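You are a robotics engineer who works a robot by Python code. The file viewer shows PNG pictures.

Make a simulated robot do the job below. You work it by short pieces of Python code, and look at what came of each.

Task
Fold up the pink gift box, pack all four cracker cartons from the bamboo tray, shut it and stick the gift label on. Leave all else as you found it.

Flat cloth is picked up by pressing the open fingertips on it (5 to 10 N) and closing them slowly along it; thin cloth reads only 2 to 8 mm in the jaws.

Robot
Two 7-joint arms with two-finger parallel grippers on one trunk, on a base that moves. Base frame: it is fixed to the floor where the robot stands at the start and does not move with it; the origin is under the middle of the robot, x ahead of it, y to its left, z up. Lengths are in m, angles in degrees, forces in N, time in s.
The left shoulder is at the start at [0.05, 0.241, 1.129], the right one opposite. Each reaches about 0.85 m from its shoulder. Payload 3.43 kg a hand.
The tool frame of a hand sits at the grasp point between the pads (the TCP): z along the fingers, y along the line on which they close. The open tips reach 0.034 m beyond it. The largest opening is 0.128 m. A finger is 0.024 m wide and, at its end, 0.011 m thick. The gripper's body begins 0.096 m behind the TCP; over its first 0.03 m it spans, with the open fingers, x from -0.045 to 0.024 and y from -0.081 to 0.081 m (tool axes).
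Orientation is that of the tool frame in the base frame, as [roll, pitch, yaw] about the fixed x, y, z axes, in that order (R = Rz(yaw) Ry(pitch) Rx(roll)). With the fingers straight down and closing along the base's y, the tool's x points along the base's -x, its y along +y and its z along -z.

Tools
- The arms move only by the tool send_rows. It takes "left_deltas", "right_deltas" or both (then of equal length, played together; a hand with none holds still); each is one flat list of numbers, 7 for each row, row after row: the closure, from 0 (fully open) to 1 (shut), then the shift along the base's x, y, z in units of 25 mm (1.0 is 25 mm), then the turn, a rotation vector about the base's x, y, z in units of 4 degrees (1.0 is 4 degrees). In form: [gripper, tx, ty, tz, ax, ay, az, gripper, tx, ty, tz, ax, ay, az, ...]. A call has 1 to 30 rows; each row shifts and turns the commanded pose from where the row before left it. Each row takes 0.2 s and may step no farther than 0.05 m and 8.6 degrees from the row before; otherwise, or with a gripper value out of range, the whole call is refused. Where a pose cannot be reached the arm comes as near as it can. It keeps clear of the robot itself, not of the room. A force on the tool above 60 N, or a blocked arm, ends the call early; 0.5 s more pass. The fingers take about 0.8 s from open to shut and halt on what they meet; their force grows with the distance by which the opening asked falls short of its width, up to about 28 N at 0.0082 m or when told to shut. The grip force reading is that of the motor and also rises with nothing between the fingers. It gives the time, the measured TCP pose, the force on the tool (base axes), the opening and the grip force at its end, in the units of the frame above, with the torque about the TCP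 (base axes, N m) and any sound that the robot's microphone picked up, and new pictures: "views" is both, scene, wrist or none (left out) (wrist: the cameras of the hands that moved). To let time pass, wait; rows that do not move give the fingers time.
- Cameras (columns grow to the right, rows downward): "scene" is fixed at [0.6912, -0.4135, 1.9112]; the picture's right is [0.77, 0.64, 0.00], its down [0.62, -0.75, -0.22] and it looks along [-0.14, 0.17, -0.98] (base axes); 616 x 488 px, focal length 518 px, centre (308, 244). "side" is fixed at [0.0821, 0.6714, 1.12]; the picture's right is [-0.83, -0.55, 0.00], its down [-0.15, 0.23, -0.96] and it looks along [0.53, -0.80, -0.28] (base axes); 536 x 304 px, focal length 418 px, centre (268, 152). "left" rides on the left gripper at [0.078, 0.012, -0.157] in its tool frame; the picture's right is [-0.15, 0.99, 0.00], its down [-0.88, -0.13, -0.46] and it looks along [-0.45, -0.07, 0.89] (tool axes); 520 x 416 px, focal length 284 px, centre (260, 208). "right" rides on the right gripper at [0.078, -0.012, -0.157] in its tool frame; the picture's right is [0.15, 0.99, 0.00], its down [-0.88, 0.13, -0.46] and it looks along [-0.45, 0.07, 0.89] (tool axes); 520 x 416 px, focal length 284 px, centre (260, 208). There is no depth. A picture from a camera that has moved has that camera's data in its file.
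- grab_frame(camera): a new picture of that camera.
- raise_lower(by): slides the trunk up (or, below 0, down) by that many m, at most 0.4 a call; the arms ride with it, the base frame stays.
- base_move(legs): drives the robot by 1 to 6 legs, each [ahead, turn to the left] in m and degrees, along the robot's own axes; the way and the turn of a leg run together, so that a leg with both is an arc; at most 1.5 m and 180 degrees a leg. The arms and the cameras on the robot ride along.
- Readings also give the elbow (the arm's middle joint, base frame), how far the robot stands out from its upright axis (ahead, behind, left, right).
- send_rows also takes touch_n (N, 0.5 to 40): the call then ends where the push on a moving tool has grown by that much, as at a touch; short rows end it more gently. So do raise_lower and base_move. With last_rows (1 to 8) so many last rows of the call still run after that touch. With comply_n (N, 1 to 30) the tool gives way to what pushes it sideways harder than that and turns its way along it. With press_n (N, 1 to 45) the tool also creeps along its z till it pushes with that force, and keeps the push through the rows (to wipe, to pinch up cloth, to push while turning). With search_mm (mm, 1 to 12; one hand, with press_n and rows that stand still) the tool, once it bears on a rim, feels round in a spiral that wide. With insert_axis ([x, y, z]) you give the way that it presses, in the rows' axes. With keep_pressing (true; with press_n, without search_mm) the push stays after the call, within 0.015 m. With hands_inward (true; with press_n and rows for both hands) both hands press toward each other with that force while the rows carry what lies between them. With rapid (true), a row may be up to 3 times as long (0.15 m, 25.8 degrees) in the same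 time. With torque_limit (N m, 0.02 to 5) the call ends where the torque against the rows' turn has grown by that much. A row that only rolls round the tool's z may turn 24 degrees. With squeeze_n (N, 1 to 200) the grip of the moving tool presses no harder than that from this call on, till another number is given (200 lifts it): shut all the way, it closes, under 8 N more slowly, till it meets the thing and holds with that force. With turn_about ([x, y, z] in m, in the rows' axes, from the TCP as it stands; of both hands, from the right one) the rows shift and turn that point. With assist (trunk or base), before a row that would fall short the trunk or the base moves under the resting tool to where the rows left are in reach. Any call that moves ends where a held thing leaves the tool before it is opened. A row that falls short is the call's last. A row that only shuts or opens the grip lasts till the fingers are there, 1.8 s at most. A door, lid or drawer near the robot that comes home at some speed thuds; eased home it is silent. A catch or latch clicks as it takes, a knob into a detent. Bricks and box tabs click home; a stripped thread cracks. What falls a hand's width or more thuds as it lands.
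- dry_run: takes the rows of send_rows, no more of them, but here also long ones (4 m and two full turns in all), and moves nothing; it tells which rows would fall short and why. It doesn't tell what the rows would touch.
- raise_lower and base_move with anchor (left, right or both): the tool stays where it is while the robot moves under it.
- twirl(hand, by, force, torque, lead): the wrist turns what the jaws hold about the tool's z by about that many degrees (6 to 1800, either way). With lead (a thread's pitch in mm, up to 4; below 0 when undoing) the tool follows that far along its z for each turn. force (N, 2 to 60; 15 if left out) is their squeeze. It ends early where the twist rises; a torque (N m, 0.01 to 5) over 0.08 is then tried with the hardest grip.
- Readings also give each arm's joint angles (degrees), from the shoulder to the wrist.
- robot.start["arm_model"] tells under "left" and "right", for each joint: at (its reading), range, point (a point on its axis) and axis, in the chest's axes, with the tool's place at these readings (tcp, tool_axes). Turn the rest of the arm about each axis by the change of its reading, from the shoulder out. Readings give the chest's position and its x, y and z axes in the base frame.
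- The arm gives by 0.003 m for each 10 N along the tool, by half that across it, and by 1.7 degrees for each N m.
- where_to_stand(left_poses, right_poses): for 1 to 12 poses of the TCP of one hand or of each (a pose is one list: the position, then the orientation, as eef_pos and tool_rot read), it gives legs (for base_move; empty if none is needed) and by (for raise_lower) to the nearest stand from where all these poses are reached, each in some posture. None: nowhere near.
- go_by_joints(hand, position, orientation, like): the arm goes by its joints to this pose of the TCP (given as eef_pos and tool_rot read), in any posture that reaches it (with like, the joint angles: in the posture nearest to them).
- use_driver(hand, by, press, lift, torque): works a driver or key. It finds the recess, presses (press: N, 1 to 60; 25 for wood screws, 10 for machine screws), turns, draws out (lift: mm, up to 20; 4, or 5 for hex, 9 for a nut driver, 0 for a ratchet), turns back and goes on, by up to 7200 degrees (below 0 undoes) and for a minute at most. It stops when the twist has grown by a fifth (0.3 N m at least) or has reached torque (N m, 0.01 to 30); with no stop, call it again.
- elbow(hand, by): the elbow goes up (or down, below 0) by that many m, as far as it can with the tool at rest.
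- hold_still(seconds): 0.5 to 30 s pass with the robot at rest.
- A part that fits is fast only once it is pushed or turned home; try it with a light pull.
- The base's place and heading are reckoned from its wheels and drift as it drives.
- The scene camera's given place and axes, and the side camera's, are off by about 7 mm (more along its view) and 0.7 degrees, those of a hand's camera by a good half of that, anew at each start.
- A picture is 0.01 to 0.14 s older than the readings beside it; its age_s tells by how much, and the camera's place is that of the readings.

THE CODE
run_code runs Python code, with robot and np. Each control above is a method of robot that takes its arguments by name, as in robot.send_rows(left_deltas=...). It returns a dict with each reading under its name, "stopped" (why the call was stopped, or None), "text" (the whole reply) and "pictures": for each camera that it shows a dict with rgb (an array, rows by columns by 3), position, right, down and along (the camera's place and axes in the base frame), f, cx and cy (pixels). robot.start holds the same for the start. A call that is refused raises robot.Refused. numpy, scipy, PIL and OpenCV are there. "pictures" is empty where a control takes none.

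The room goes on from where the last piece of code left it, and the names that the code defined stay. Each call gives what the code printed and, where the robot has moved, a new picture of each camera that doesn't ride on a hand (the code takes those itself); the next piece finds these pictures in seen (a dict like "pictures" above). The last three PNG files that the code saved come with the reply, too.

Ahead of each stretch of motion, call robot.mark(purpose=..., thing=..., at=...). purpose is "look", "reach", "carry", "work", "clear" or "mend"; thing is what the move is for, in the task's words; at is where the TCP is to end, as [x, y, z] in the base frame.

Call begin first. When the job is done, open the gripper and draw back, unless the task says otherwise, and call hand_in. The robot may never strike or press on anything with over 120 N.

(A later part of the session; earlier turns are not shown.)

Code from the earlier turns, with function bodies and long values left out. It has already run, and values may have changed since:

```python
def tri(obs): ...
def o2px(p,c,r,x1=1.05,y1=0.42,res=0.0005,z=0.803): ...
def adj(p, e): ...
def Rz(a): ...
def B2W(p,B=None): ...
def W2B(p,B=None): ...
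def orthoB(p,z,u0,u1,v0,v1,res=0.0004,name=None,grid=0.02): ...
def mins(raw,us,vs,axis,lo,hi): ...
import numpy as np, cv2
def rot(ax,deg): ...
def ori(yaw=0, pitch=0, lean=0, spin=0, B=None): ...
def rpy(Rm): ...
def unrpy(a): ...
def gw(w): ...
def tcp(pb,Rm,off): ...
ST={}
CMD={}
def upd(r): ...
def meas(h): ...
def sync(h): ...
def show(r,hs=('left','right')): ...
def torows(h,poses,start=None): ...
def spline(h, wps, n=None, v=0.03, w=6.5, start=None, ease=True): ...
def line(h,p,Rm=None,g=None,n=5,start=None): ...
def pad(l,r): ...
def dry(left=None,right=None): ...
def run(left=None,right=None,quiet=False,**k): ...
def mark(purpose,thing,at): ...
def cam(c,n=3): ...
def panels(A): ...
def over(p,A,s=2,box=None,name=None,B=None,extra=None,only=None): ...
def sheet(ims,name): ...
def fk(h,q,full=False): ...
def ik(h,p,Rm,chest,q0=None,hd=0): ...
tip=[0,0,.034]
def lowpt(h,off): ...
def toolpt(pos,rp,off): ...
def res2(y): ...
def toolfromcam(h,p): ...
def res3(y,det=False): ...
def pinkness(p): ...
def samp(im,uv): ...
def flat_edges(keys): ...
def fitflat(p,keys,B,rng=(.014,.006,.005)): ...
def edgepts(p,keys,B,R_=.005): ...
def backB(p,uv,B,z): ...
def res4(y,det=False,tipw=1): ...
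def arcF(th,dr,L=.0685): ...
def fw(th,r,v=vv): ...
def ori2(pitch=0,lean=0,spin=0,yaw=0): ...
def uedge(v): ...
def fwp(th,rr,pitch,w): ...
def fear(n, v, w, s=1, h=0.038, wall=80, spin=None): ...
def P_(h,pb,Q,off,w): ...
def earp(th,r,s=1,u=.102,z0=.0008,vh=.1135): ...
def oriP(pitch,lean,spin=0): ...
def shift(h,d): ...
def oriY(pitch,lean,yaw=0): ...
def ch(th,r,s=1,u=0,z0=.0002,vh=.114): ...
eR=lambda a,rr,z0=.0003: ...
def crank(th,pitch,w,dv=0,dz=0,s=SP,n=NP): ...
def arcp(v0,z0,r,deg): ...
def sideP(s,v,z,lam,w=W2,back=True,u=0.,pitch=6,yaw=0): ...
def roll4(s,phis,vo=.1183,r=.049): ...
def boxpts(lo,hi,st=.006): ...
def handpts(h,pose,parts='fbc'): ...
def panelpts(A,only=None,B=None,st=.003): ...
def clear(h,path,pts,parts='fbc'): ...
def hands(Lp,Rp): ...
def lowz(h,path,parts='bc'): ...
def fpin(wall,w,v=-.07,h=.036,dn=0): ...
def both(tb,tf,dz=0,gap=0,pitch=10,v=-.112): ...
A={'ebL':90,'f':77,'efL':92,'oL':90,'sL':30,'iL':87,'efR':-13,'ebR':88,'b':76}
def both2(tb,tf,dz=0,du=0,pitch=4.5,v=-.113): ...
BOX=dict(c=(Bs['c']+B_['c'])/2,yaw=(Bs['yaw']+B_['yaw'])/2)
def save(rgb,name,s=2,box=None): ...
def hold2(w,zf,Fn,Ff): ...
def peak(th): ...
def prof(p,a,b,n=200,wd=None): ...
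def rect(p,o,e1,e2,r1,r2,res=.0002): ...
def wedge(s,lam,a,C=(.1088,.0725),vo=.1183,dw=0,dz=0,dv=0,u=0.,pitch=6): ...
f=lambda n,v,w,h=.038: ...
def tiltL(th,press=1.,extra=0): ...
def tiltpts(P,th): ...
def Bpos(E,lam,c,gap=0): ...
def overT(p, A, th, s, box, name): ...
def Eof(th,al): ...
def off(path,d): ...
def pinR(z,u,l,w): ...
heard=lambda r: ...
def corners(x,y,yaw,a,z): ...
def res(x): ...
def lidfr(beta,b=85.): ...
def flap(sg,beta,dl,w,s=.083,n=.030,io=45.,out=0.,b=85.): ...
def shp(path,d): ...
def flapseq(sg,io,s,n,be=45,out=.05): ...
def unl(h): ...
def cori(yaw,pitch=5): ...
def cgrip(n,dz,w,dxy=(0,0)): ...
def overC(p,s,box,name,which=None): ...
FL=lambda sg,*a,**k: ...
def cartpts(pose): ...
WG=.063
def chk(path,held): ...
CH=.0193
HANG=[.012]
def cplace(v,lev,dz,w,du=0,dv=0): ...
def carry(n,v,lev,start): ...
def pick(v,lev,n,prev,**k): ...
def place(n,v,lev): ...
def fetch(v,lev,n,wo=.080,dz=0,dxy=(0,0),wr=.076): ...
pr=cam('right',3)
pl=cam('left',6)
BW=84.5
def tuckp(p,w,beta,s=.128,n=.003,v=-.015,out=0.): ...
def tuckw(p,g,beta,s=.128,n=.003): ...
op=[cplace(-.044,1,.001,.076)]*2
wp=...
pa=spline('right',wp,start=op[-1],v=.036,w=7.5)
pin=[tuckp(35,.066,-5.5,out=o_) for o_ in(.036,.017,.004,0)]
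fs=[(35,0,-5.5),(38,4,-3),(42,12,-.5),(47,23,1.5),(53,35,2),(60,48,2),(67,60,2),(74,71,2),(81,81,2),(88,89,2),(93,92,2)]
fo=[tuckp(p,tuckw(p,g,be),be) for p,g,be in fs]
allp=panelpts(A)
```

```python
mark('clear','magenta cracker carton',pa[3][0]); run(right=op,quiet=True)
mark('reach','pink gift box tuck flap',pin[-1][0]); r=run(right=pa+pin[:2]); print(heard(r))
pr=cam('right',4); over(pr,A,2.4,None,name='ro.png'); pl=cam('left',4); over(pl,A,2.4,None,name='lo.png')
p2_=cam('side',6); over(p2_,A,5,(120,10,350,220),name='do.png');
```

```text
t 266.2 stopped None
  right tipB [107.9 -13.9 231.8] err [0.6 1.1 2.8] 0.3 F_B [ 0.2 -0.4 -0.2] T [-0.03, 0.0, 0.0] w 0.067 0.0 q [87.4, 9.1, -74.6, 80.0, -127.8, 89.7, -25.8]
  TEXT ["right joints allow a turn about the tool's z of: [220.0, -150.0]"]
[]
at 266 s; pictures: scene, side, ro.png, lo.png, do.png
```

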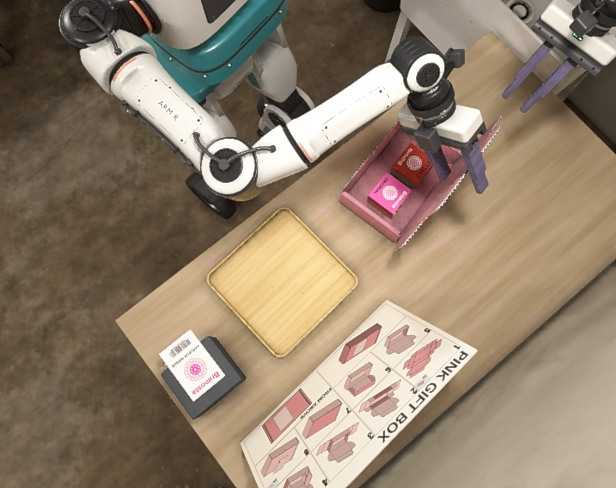

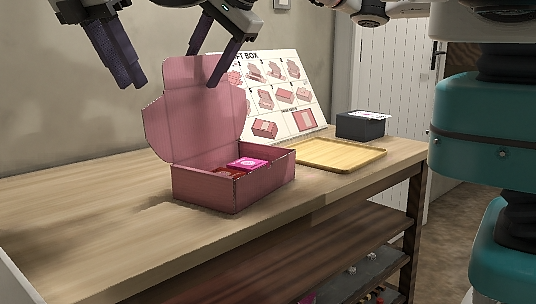

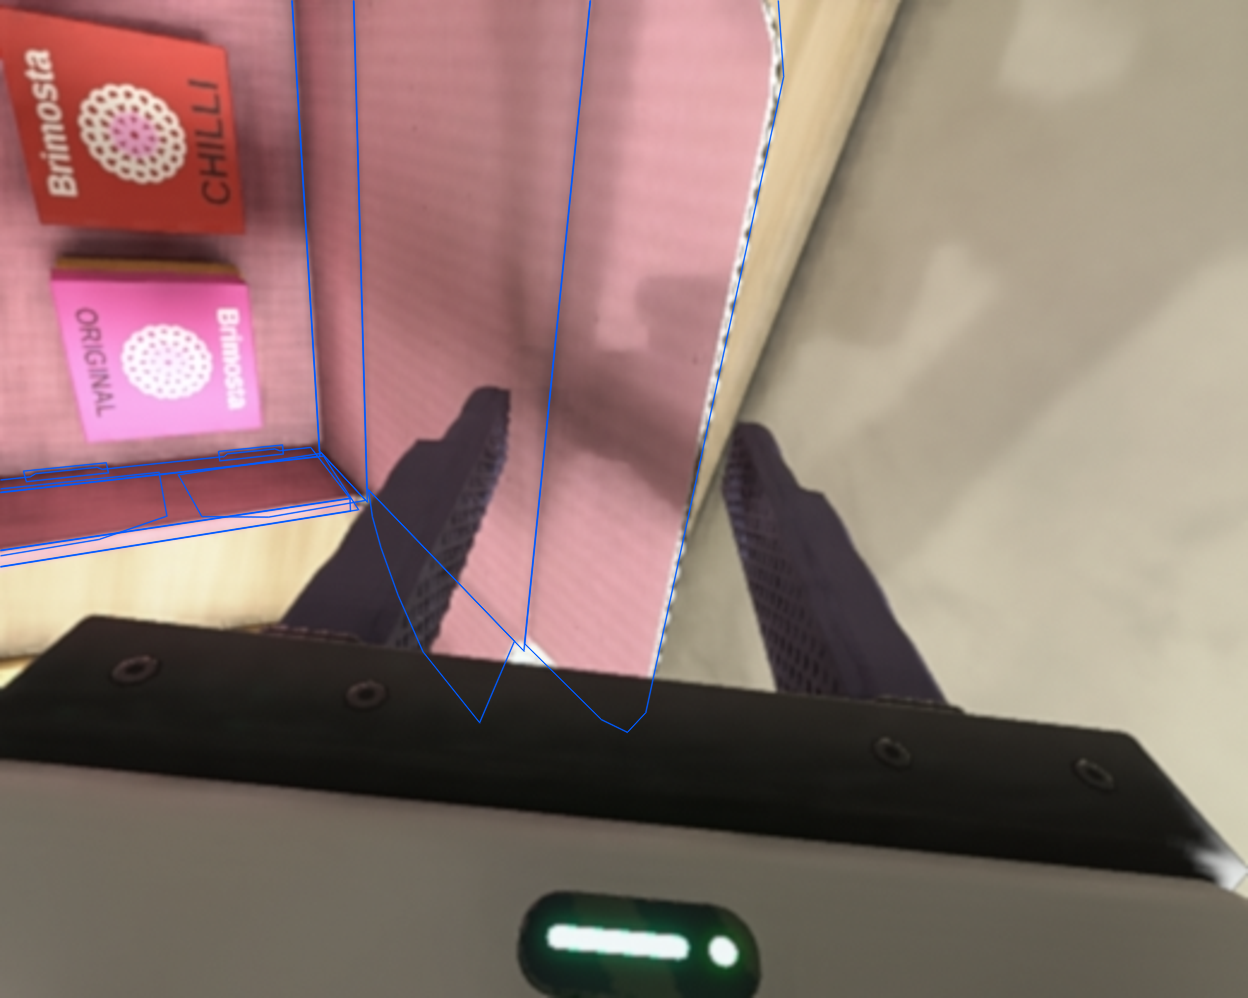

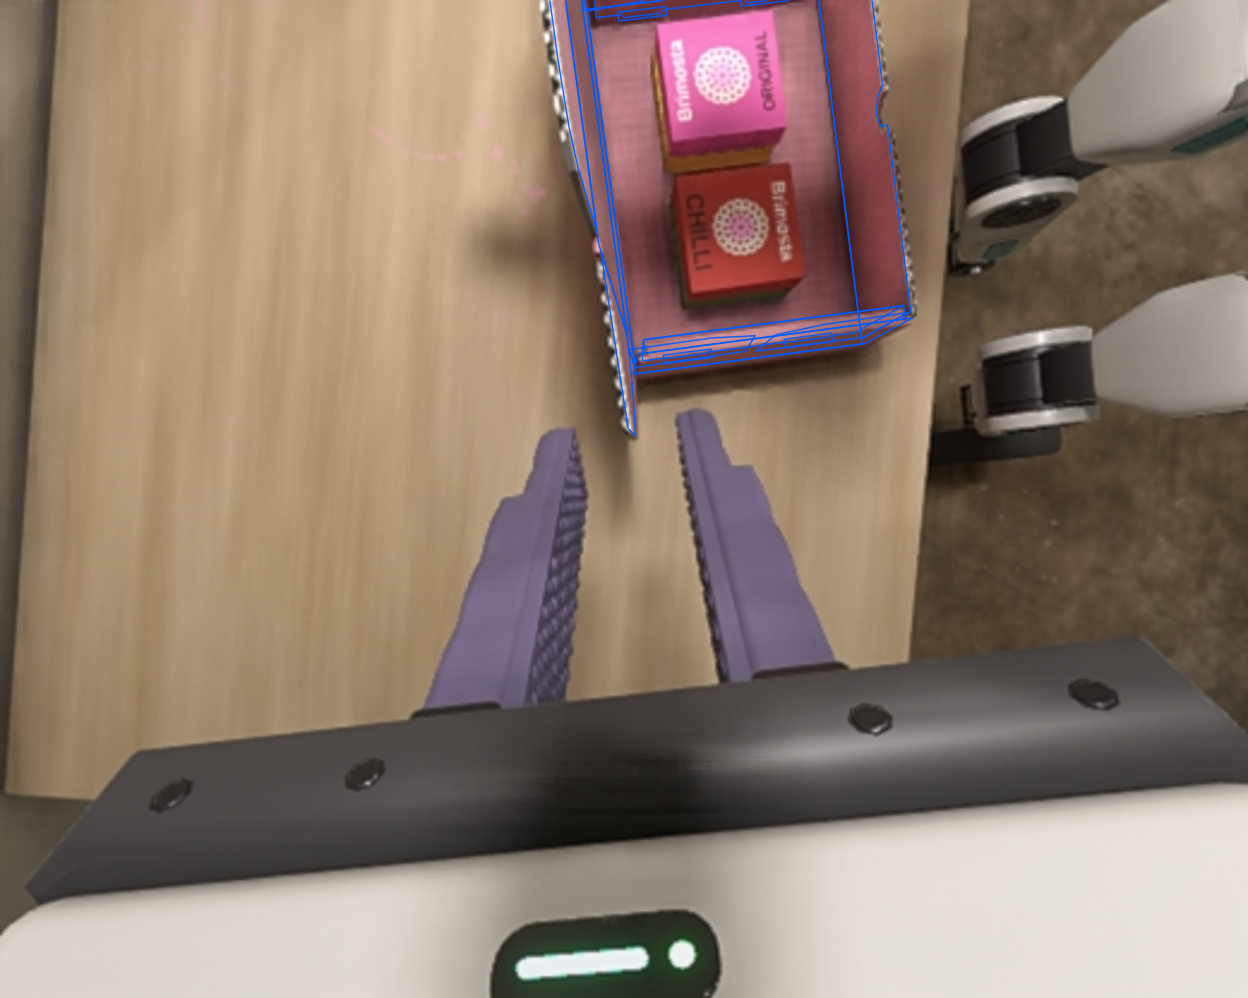

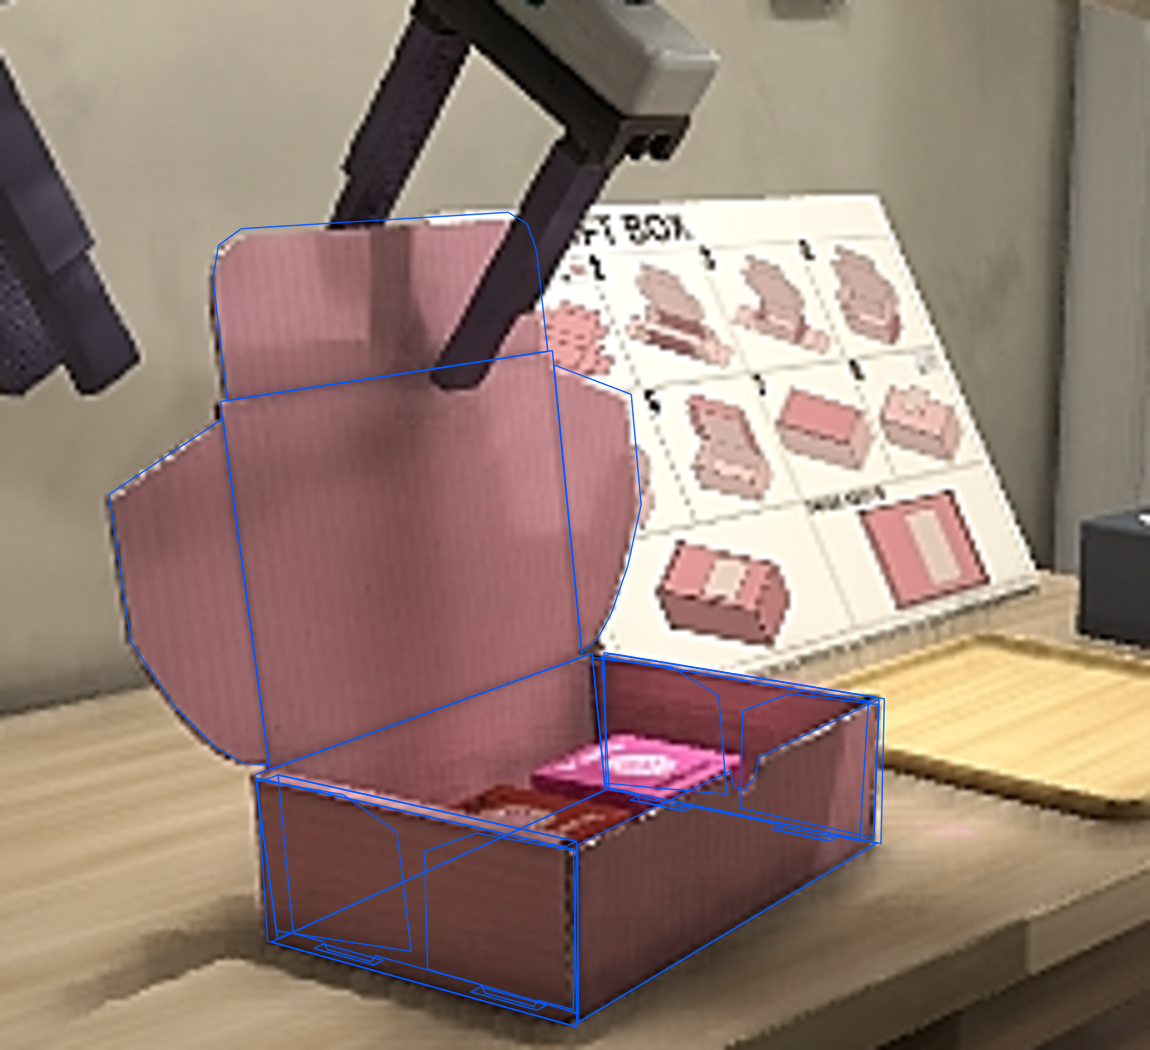

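```python
fs=[(35,0,-5.5),(38,4,-3),(42,12,-.5),(47,21.5,1.5),(53,32,2),(60,43,2),(67,54,2),(74,64,2),(81,73,2),(87,81,2),(92,87,2)]
fo=[tuckp(35,.060,-5.5,out=.005)]+[tuckp(p,tuckw(p,g,be),be) for p,g,be in fs]
lead=lambda P:[(p,R,g) for (p,R,_),g in zip(P,[x[2] for x in P[1:]]+[P[-1][2]])]
fo=off(lead(fo),[-.3,0,-3])
mark('work','pink gift box tuck flap',fo[-1][0]); r=run(right=fo); print(heard(r))
A2=dict(A,l=7.5,t=87)
pr=cam('right',4); over(pr,A2,2.4,None,name='ro.png'); pl=cam('left',4); over(pl,A2,2.4,None,name='lo.png')
p2_=cam('side',6); over(p2_,A2,5,(120,10,350,220),name='do.png');
```

```text
t 269.3 stopped None
  right tipB [ 73.  -14.4 208.1] err [0.6 0.7 4.3] 0.3 F_B [-0.1  0.9  2.7] T [0.0, 0.1, -0.01] w 0.0203 0.7 q [105.7, -11.8, -144.8, 103.4, -163.9, 97.6, 59.5]
  TEXT ["right joints allow a turn about the tool's z of: [110.0, -230.0]"]
[]
at 269 s; pictures: scene, side, ro.png, lo.png, do.png
```

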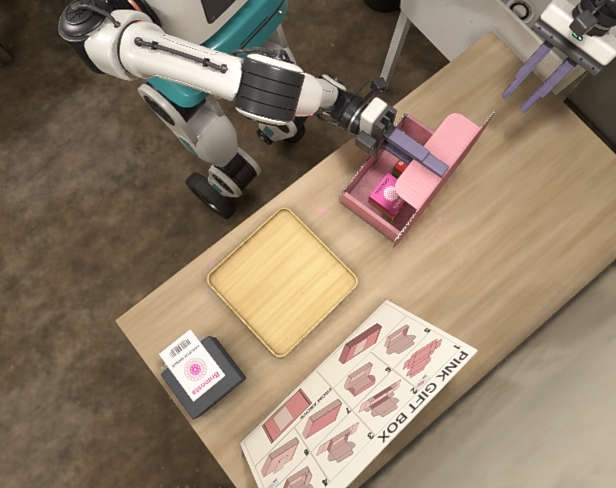

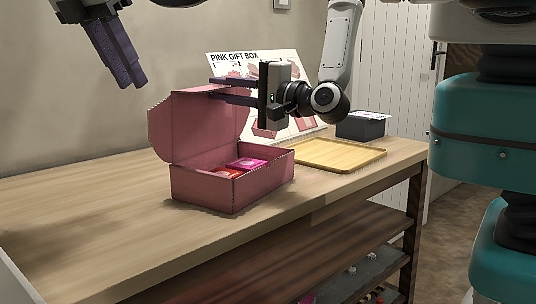

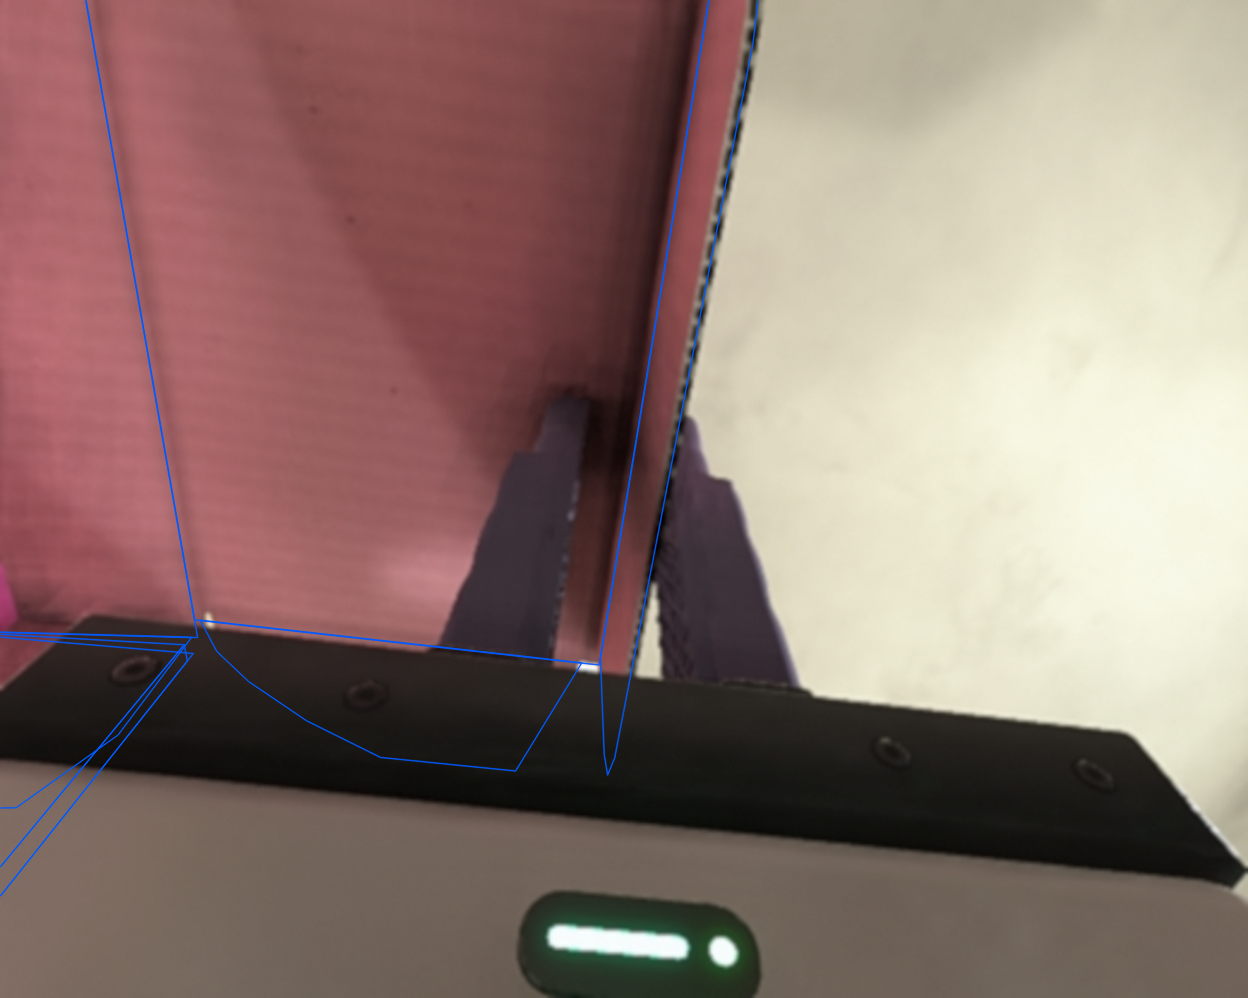

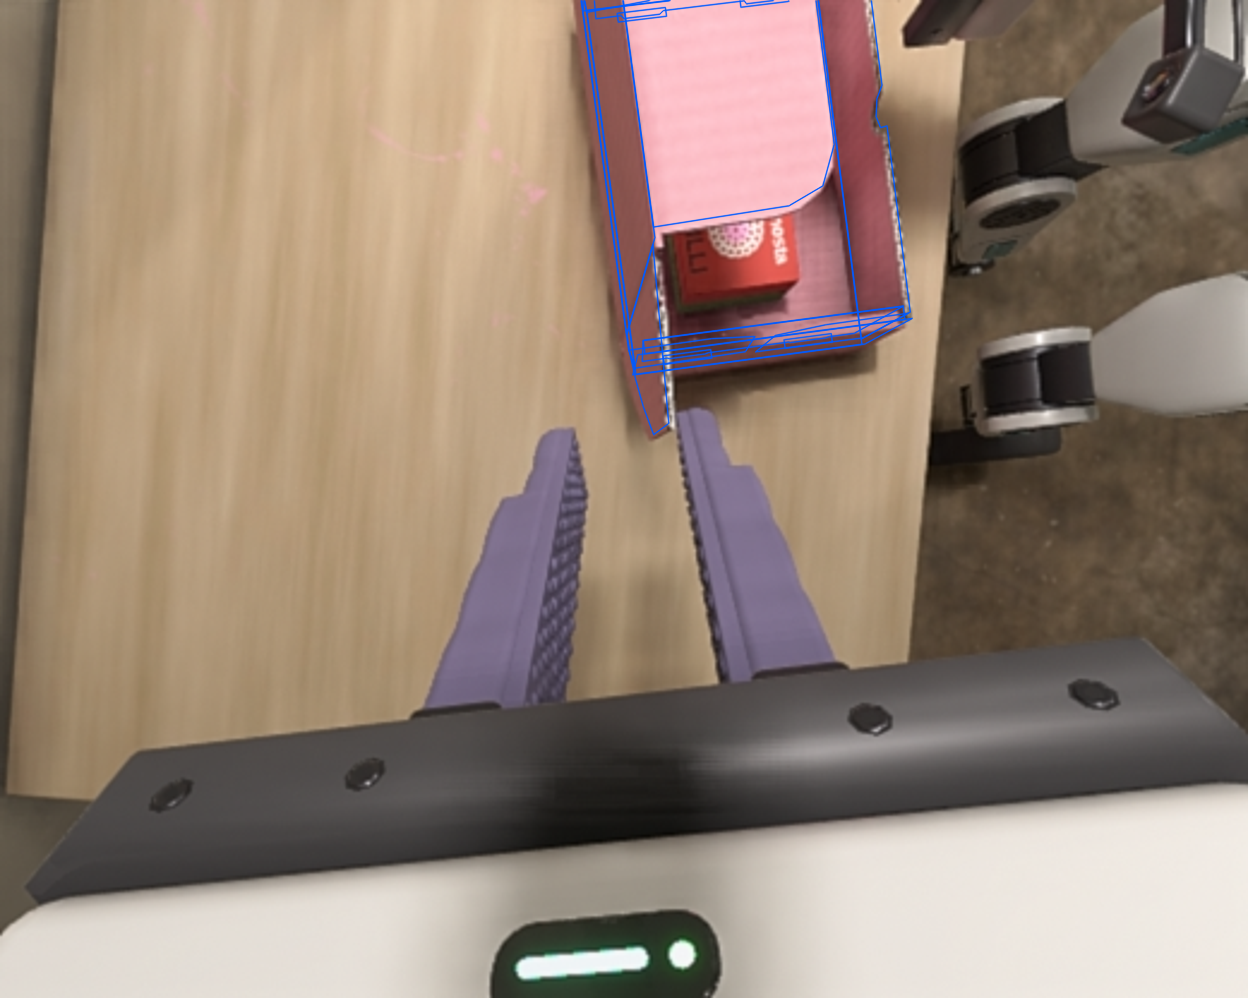

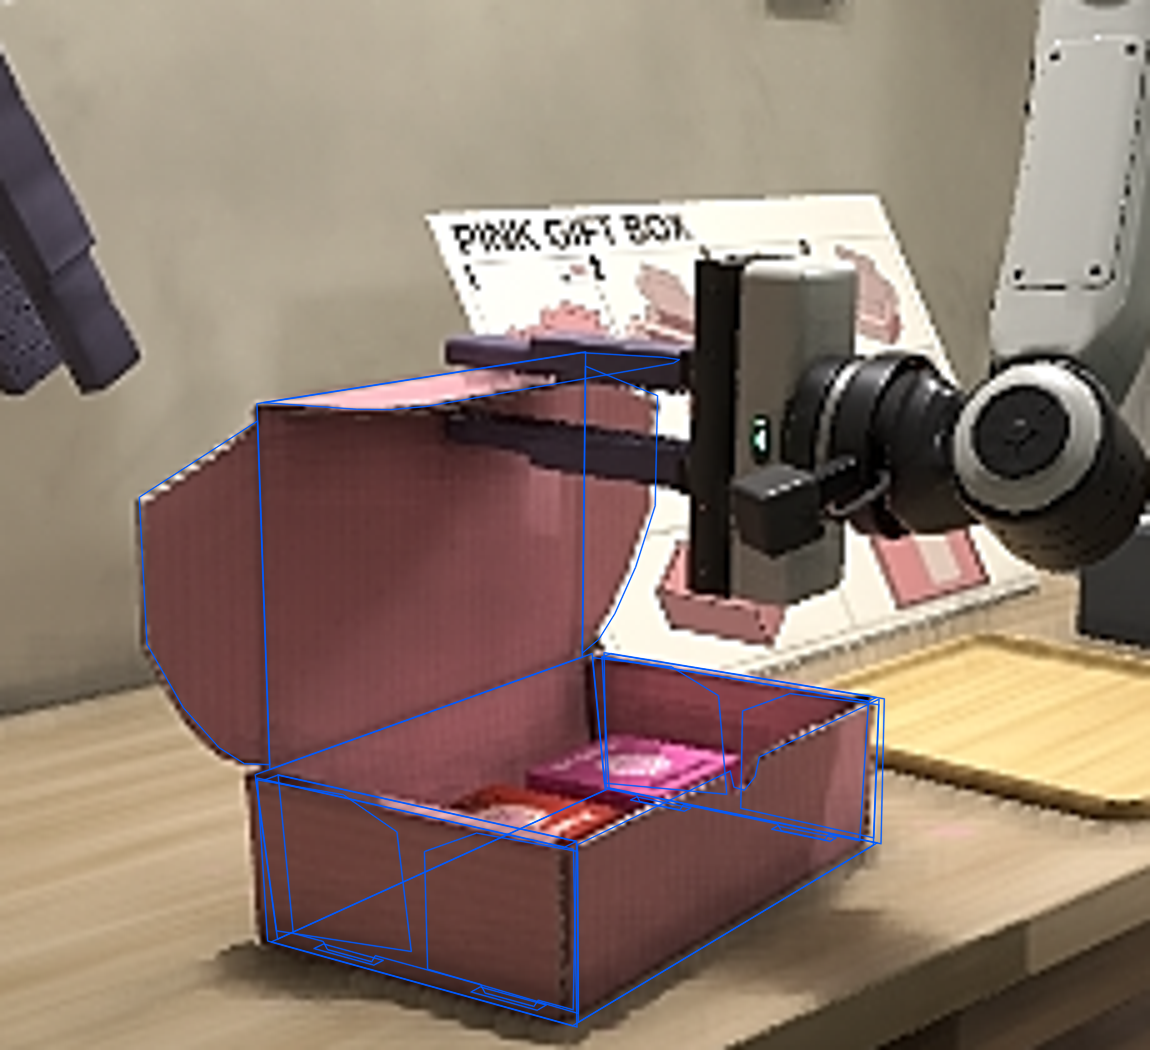

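```python
BOX['c']=B2W(np.array([.003,.0005,0]))
FL=lambda sg,*a,**k: flap(sg,*a,s=.090,n=.035,io=25,b=BW,**k)
H,sh,nh=lidfr(-5.5,BW)
wp=[tuckp(79,.028,1,n=.005),tuckp(63,.034,-2,n=.006),tuckp(49,.040,-4.5,n=.007,v=-.022),tuckp(40,.042,-5.5,s=.131,n=.011,v=-.075),tuckp(33,.040,-5.5,s=.140,n=.016,v=-.135),
    P_('right',H+.152*sh+.002*nh+[0,-.165,0],ori2(pitch=12,lean=15,spin=-90),tip,.034),FL(-1,-5.5,0,.03,out=.052)]
pa=off(spline('right',wp,v=.03,w=7),[0,0,-2])
A.update(t=39,l=0)
print(len(pa),clear('right',pa,panelpts(A)))
tail=[FL(-1,-5.5,0,.03)]+[FL(-1,-5.5,d_,0) for d_ in (25,50,75,92)]+[FL(-1,b_,92,0) for b_ in (10,28,45)]+[FL(-1,45,90,.012,out=.05)]
dry(None,pa); 
full=pa[2::3]+[pa[-1]]; full+=spline('right',tail,n=30-len(full),start=pa[-1],ease=False)
print(robot.dry_run(right_deltas=torows('right',full))['text'])
```

```text
21 [10, 5, 0, 0, 0, 0, 0, 1, 8, 10, 12, 15, 19, 23, 27, 30, 31, 30, 27, 24, 20]
DRY every row is in reach
every row is in reach
at 269 s; pictures: scene, side
```

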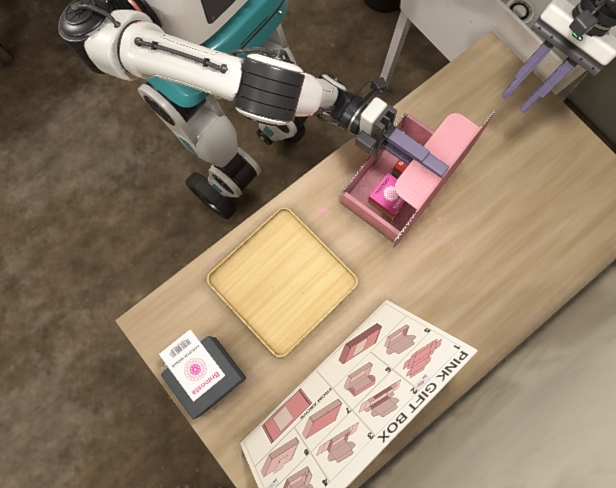

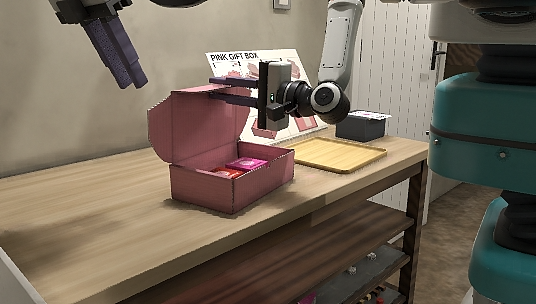

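```python
preL=FL(1,-5.5,0,.03,out=.052)
Lp=[CMD['left']]*(len(pa)-5)+line('left',preL[0],preL[1],preL[2],n=5)
mark('reach','pink gift box dust flaps',pa[-1][0]); r=run(left=Lp,right=lead(pa)); print(heard(r))
pr=cam('right',6); over(pr,A,2.4,None,name='ro.png'); pl=cam('left',6); over(pl,A,2.4,None,name='lo.png')
p2_=cam('side',6); over(p2_,A,5,(120,10,350,220),name='do.png');
```

```text
t 274.2 stopped None
  left tipB [ 92.9 163.6 205. ] err [-0.7  2.1  0.1] 0.2 F_B [ 1.1 -0.6  0. ] T [0.02, 0.01, 0.02] w 0.0299 0.0 q [87.6, 19.5, -60.1, 34.2, -89.6, 102.4, -70.4]
  right tipB [  93.1 -162.8  203.9] err [-0.6 -1.4  1. ] 0.3 F_B [-0.2 -0.7 -0.4] T [0.04, 0.03, 0.05] w 0.0304 0.2 q [99.0, 13.0, -107.4, 23.4, -46.8, 93.4, -79.4]
  TEXT ["left joints allow a turn about the tool's z of: [100.0, -240.0]", "right joints allow a turn about the tool's z of: [250.0, -90.0]"]
[]
at 274 s; pictures: scene, side, ro.png, lo.png, do.png
```

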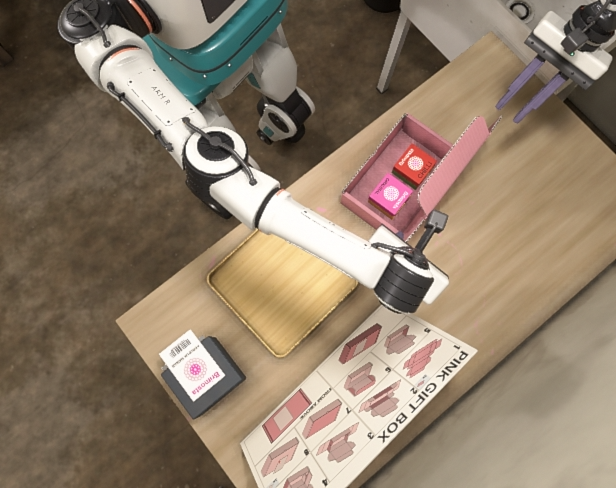

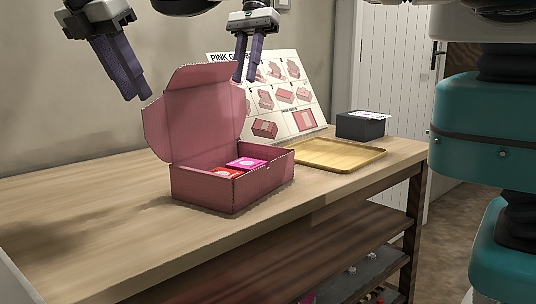

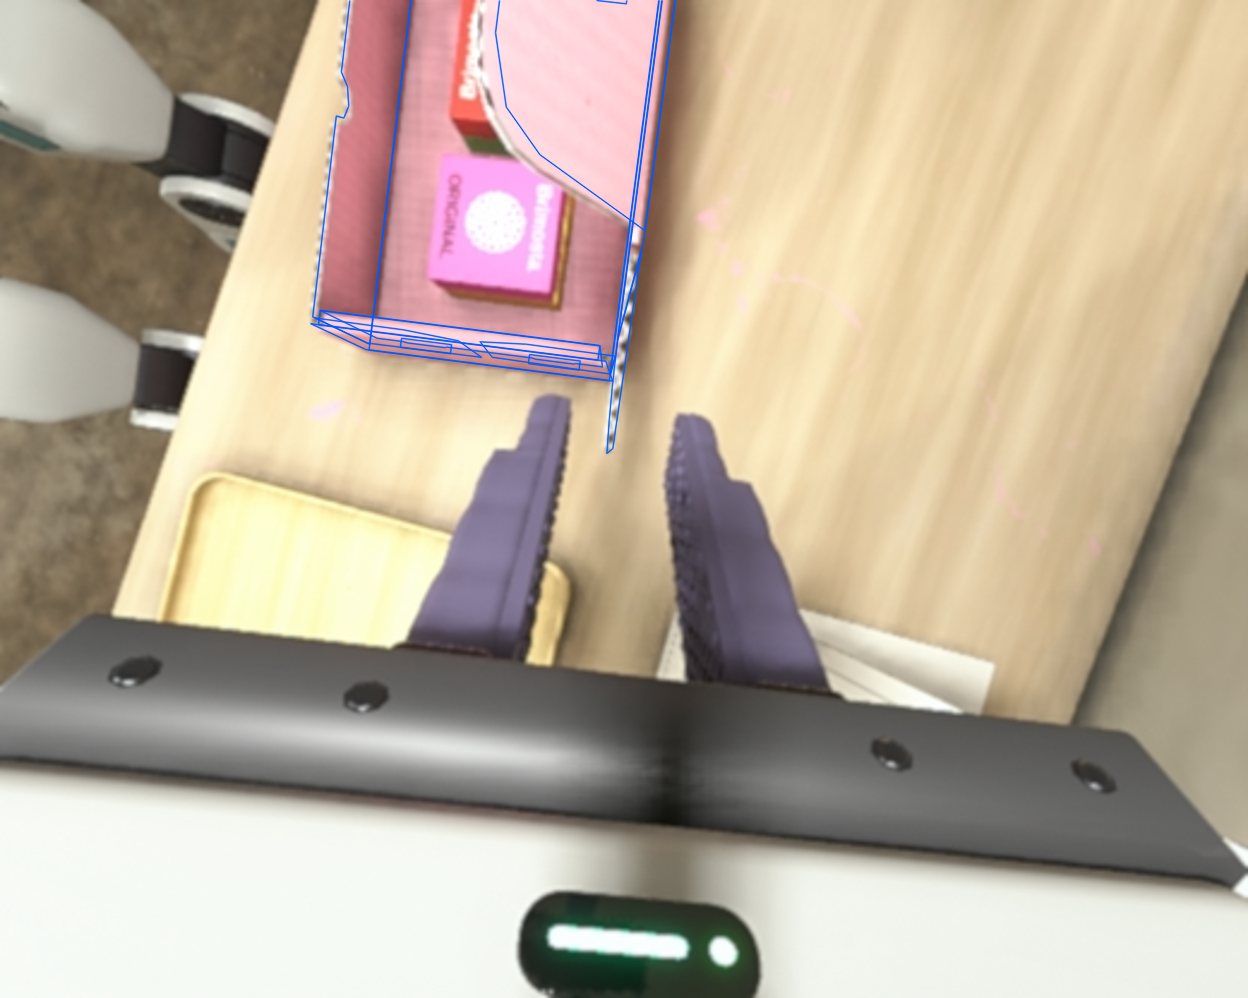

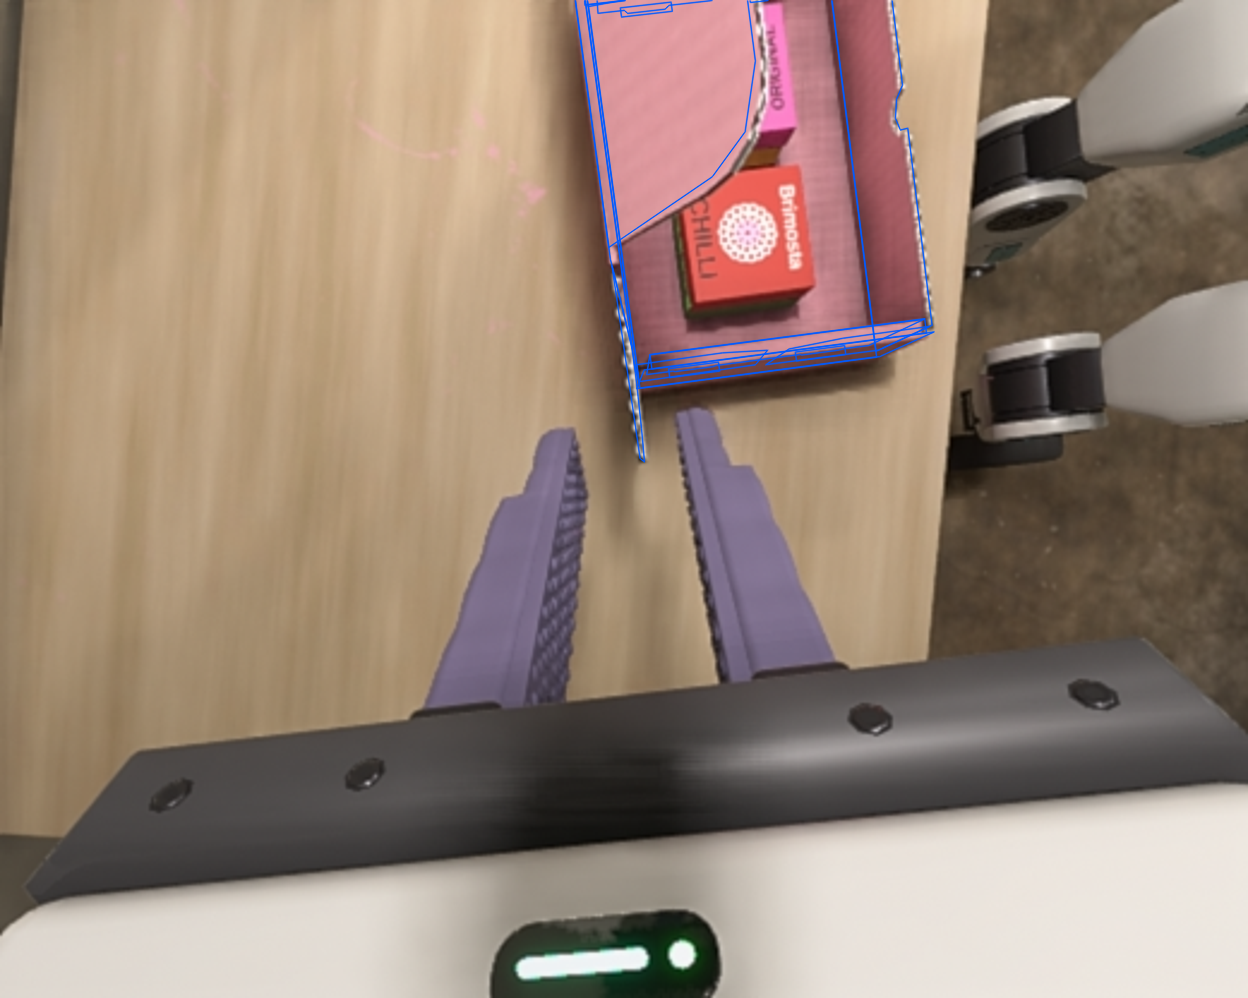

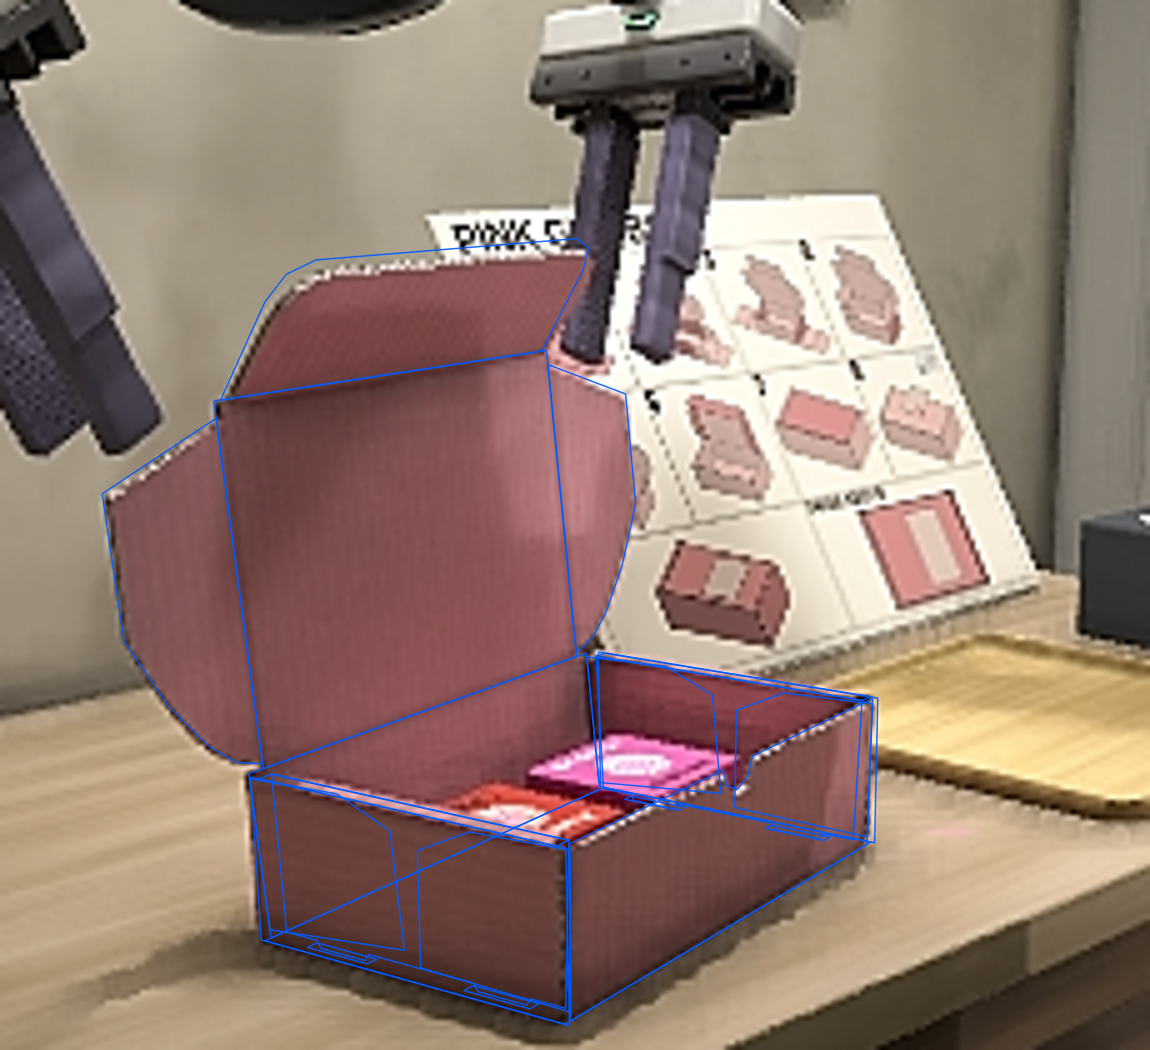

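```python
A.update(t=43)
def both_(f): return [f(1),f(-1)]
OFF={1:[.5,-1.0,-.5],-1:[.5,1.0,-2.0]}
ins=lambda sg: off([FL(sg,-5.5,0,w,out=o_) for o_,w in((.040,.024),(.024,.018),(.010,.014),(.002,.010),(0,0),(0,0),(0,0))],OFF[sg])
dls=[3,8,14,21,28.5,36,43.5,51,58.5,66,73,79.5,85,89.5,92]
tw=lambda sg: off([FL(sg,-5.5,d_,0) for d_ in dls],OFF[sg])
bes=[-3,2,8,15,22,29,36,42,47,50]
ca_=lambda sg: off([FL(sg,b_,92,0) for b_ in bes],OFF[sg])
for h,sg in(('left',1),('right',-1)):
    full=ins(sg)[::3]+tw(sg)+ca_(sg)+off([FL(sg,50,92,.012,out=.025),FL(sg,50,92,.012,out=.048)],OFF[sg])
    print(h,len(full),robot.dry_run(**{h+'_deltas':torows(h,full)})['text'])
print(robot.dry_run(left_deltas=torows('left',ins(1)[::3]+tw(1)+ca_(1)),right_deltas=torows('right',ins(-1)[::3]+tw(-1)+ca_(-1)))['text'])
print(hands(tw(1),tw(-1)))
print([clear('left',[x],panelpts(dict(A,dL=d_),['t','l']))[0] for x,d_ in zip(tw(1),dls)])
print([clear('left',[x],panelpts(dict(A,dL=92,l=b_+5.5),['oL','sL','f']))[0] for x,b_ in zip(ca_(1),bes)])
```

```text
left 30 left hand would fall short: row 27, 28 (row 27: joint 3, 5 at its end (1 is at the shoulder); short by 0.004 m and 2.0 degrees; another posture of the arm reaches the last pose; with assist the robot looks for a place from which the rows are in reach)
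right 30 right hand would fall short: row 27, 28 (row 27: joint 3, 5 at its end (1 is at the shoulder); short by 0.004 m and 2.0 degrees; another posture of the arm reaches the last pose; with assist the robot looks for a place from which the rows are in reach)
left hand would fall short: row 27, 28 (row 27: joint 3, 5 at its end (1 is at the shoulder); short by 0.004 m and 2.0 degrees; another posture of the arm reaches the last pose; with assist the robot looks for a place from which the rows are in reach)
right hand would fall short: row 27, 28 (row 27: joint 3, 5 at its end (1 is at the shoulder); short by 0.004 m and 2.0 degrees; another posture of the arm reaches the last pose; with assist the robot looks for a place from which the rows are in reach)
[234, 228, 220, 211, 201, 192, 182, 164, 138, 113, 90, 71, 57, 46, 35]
[23, 23, 23, 23, 22, 23, 23, 23, 23, 23, 23, 23, 23, 23, 22]
[86, 82, 76, 69, 60, 51, 40, 31, 23, 18]
at 274 s; pictures: scene, side
```

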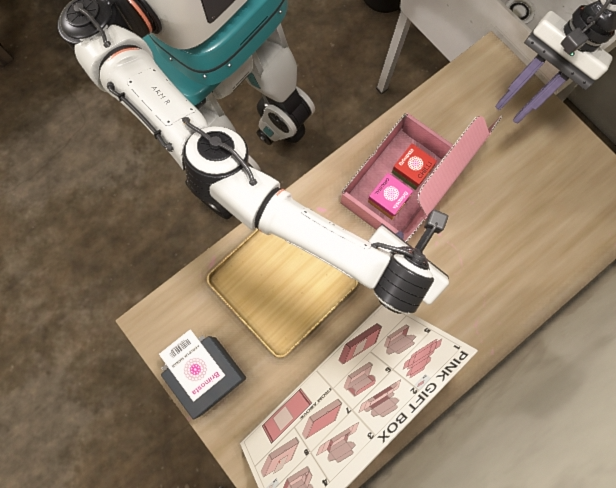

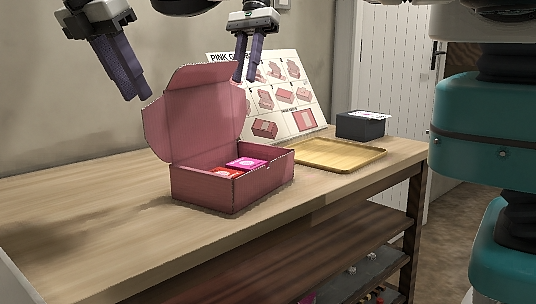

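```python
FL=lambda sg,*a,io=19.5,**k: flap(sg,*a,s=.090,n=.037,io=io,b=BW,**k)
ins=lambda sg: off([FL(sg,-5.5,0,w,out=o_,io=i_) for o_,w,i_ in((.041,.024,23),(.026,.018,21),(.011,.014,19.5),(.002,.010,19.5),(0,0,19.5),(0,0,19.5),(0,0,19.5))],OFF[sg])
bes=[-3,2,8,15,22,29,35,40,44,47,48.5]
print(robot.dry_run(left_deltas=torows('left',ins(1)[::3]+tw(1)+ca_(1)),right_deltas=torows('right',ins(-1)[::3]+tw(-1)+ca_(-1)))['text'])
print(hands(tw(1),tw(-1)))
print([clear('left',[x],panelpts(dict(A,dL=d_),['t','l']))[0] for x,d_ in zip(tw(1),dls)])
print([clear('left',[x],panelpts(dict(A,dL=92,l=b_+5.5),['oL','sL','f']))[0] for x,b_ in zip(ca_(1),bes)])
```

```text
every row is in reach
[199, 193, 186, 178, 170, 163, 156, 151, 127, 104, 84, 68, 55, 46, 36]
[24, 24, 24, 24, 24, 24, 24, 24, 24, 24, 21, 20, 17, 15, 14]
[87, 83, 77, 69, 60, 50, 41, 33, 27, 22, 19]
at 274 s; pictures: scene, side
```

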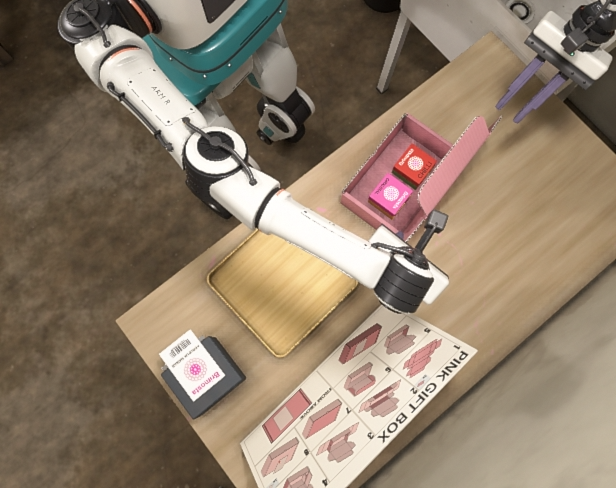

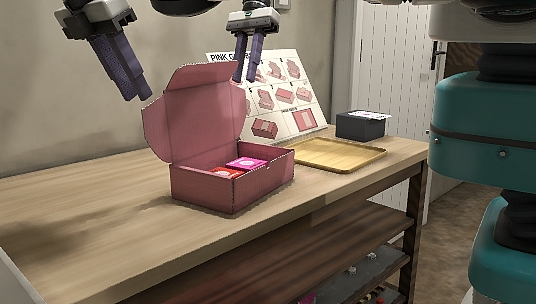

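```python
mark('reach','pink gift box dust flaps',ins(-1)[-1][0]); r=run(left=ins(1),right=ins(-1))
ok=all(.0005<ST[h+'_grip_width']<.004 for h in('left','right'))
print(ok)
if ok:
    mark('work','pink gift box dust flaps',tw(-1)[-1][0]); r=run(left=tw(1),right=tw(-1)); print(heard(r))
    A.update(dL=92,dR=92)
pr=cam('right',4); over(pr,A,2.4,None,name='ro.png'); pl=cam('left',4); over(pl,A,2.4,None,name='lo.png')
p2_=cam('side',6); over(p2_,A,5,(120,10,350,220),name='do.png');
```

```text
t 275.6 stopped None
  left tipB [ 90.  143.1 164.7] err [0.1 2.7 7.2] 0.3 F_B [1.5 4.  8.7] T [0.02, 0.13, 0.02] w 0.0018 27.4 q [84.0, 18.2, -63.2, 39.9, -92.7, 98.6, -65.9]
  right tipB [  90.1 -142.   163. ] err [ 0.2 -1.6  7. ] 0.5 F_B [-0.8 -4.1  8.6] T [0.14, 0.15, 0.05] w 0.002 28.3 q [97.5, 11.9, -109.6, 30.2, -50.4, 87.3, -74.6]
  TEXT ["left joints allow a turn about the tool's z of: [100.0, -240.0]", "right joints allow a turn about the tool's z of: [250.0, -100.0]"]
True
t 279.0 stopped None
  left tipB [ 53.4 103.6 167.2] err [0.1 1.5 6. ] 0.8 F_B [2.1 3.2 7.3] T [0.04, -0.14, 0.02] w 0.0018 27.7 q [80.1, 22.8, -68.2, 83.6, -114.5, 99.2, 57.7]
  right tipB [  54.2 -102.   165.4] err [0.9 0.4 5.7] 0.9 F_B [-2.1 -2.8  8.7] T [-0.12, -0.25, 0.01] w 0.002 28.1 q [118.0, 13.6, -126.5, 79.9, -69.2, 61.2, 57.3]
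  TEXT ["left joints allow a turn about the tool's z of: [230.0, -120.0]", "right joints allow a turn about the tool's z of: [120.0, -230.0]"]
[]
at 279 s; pictures: scene, side, ro.png, lo.png, do.png
```

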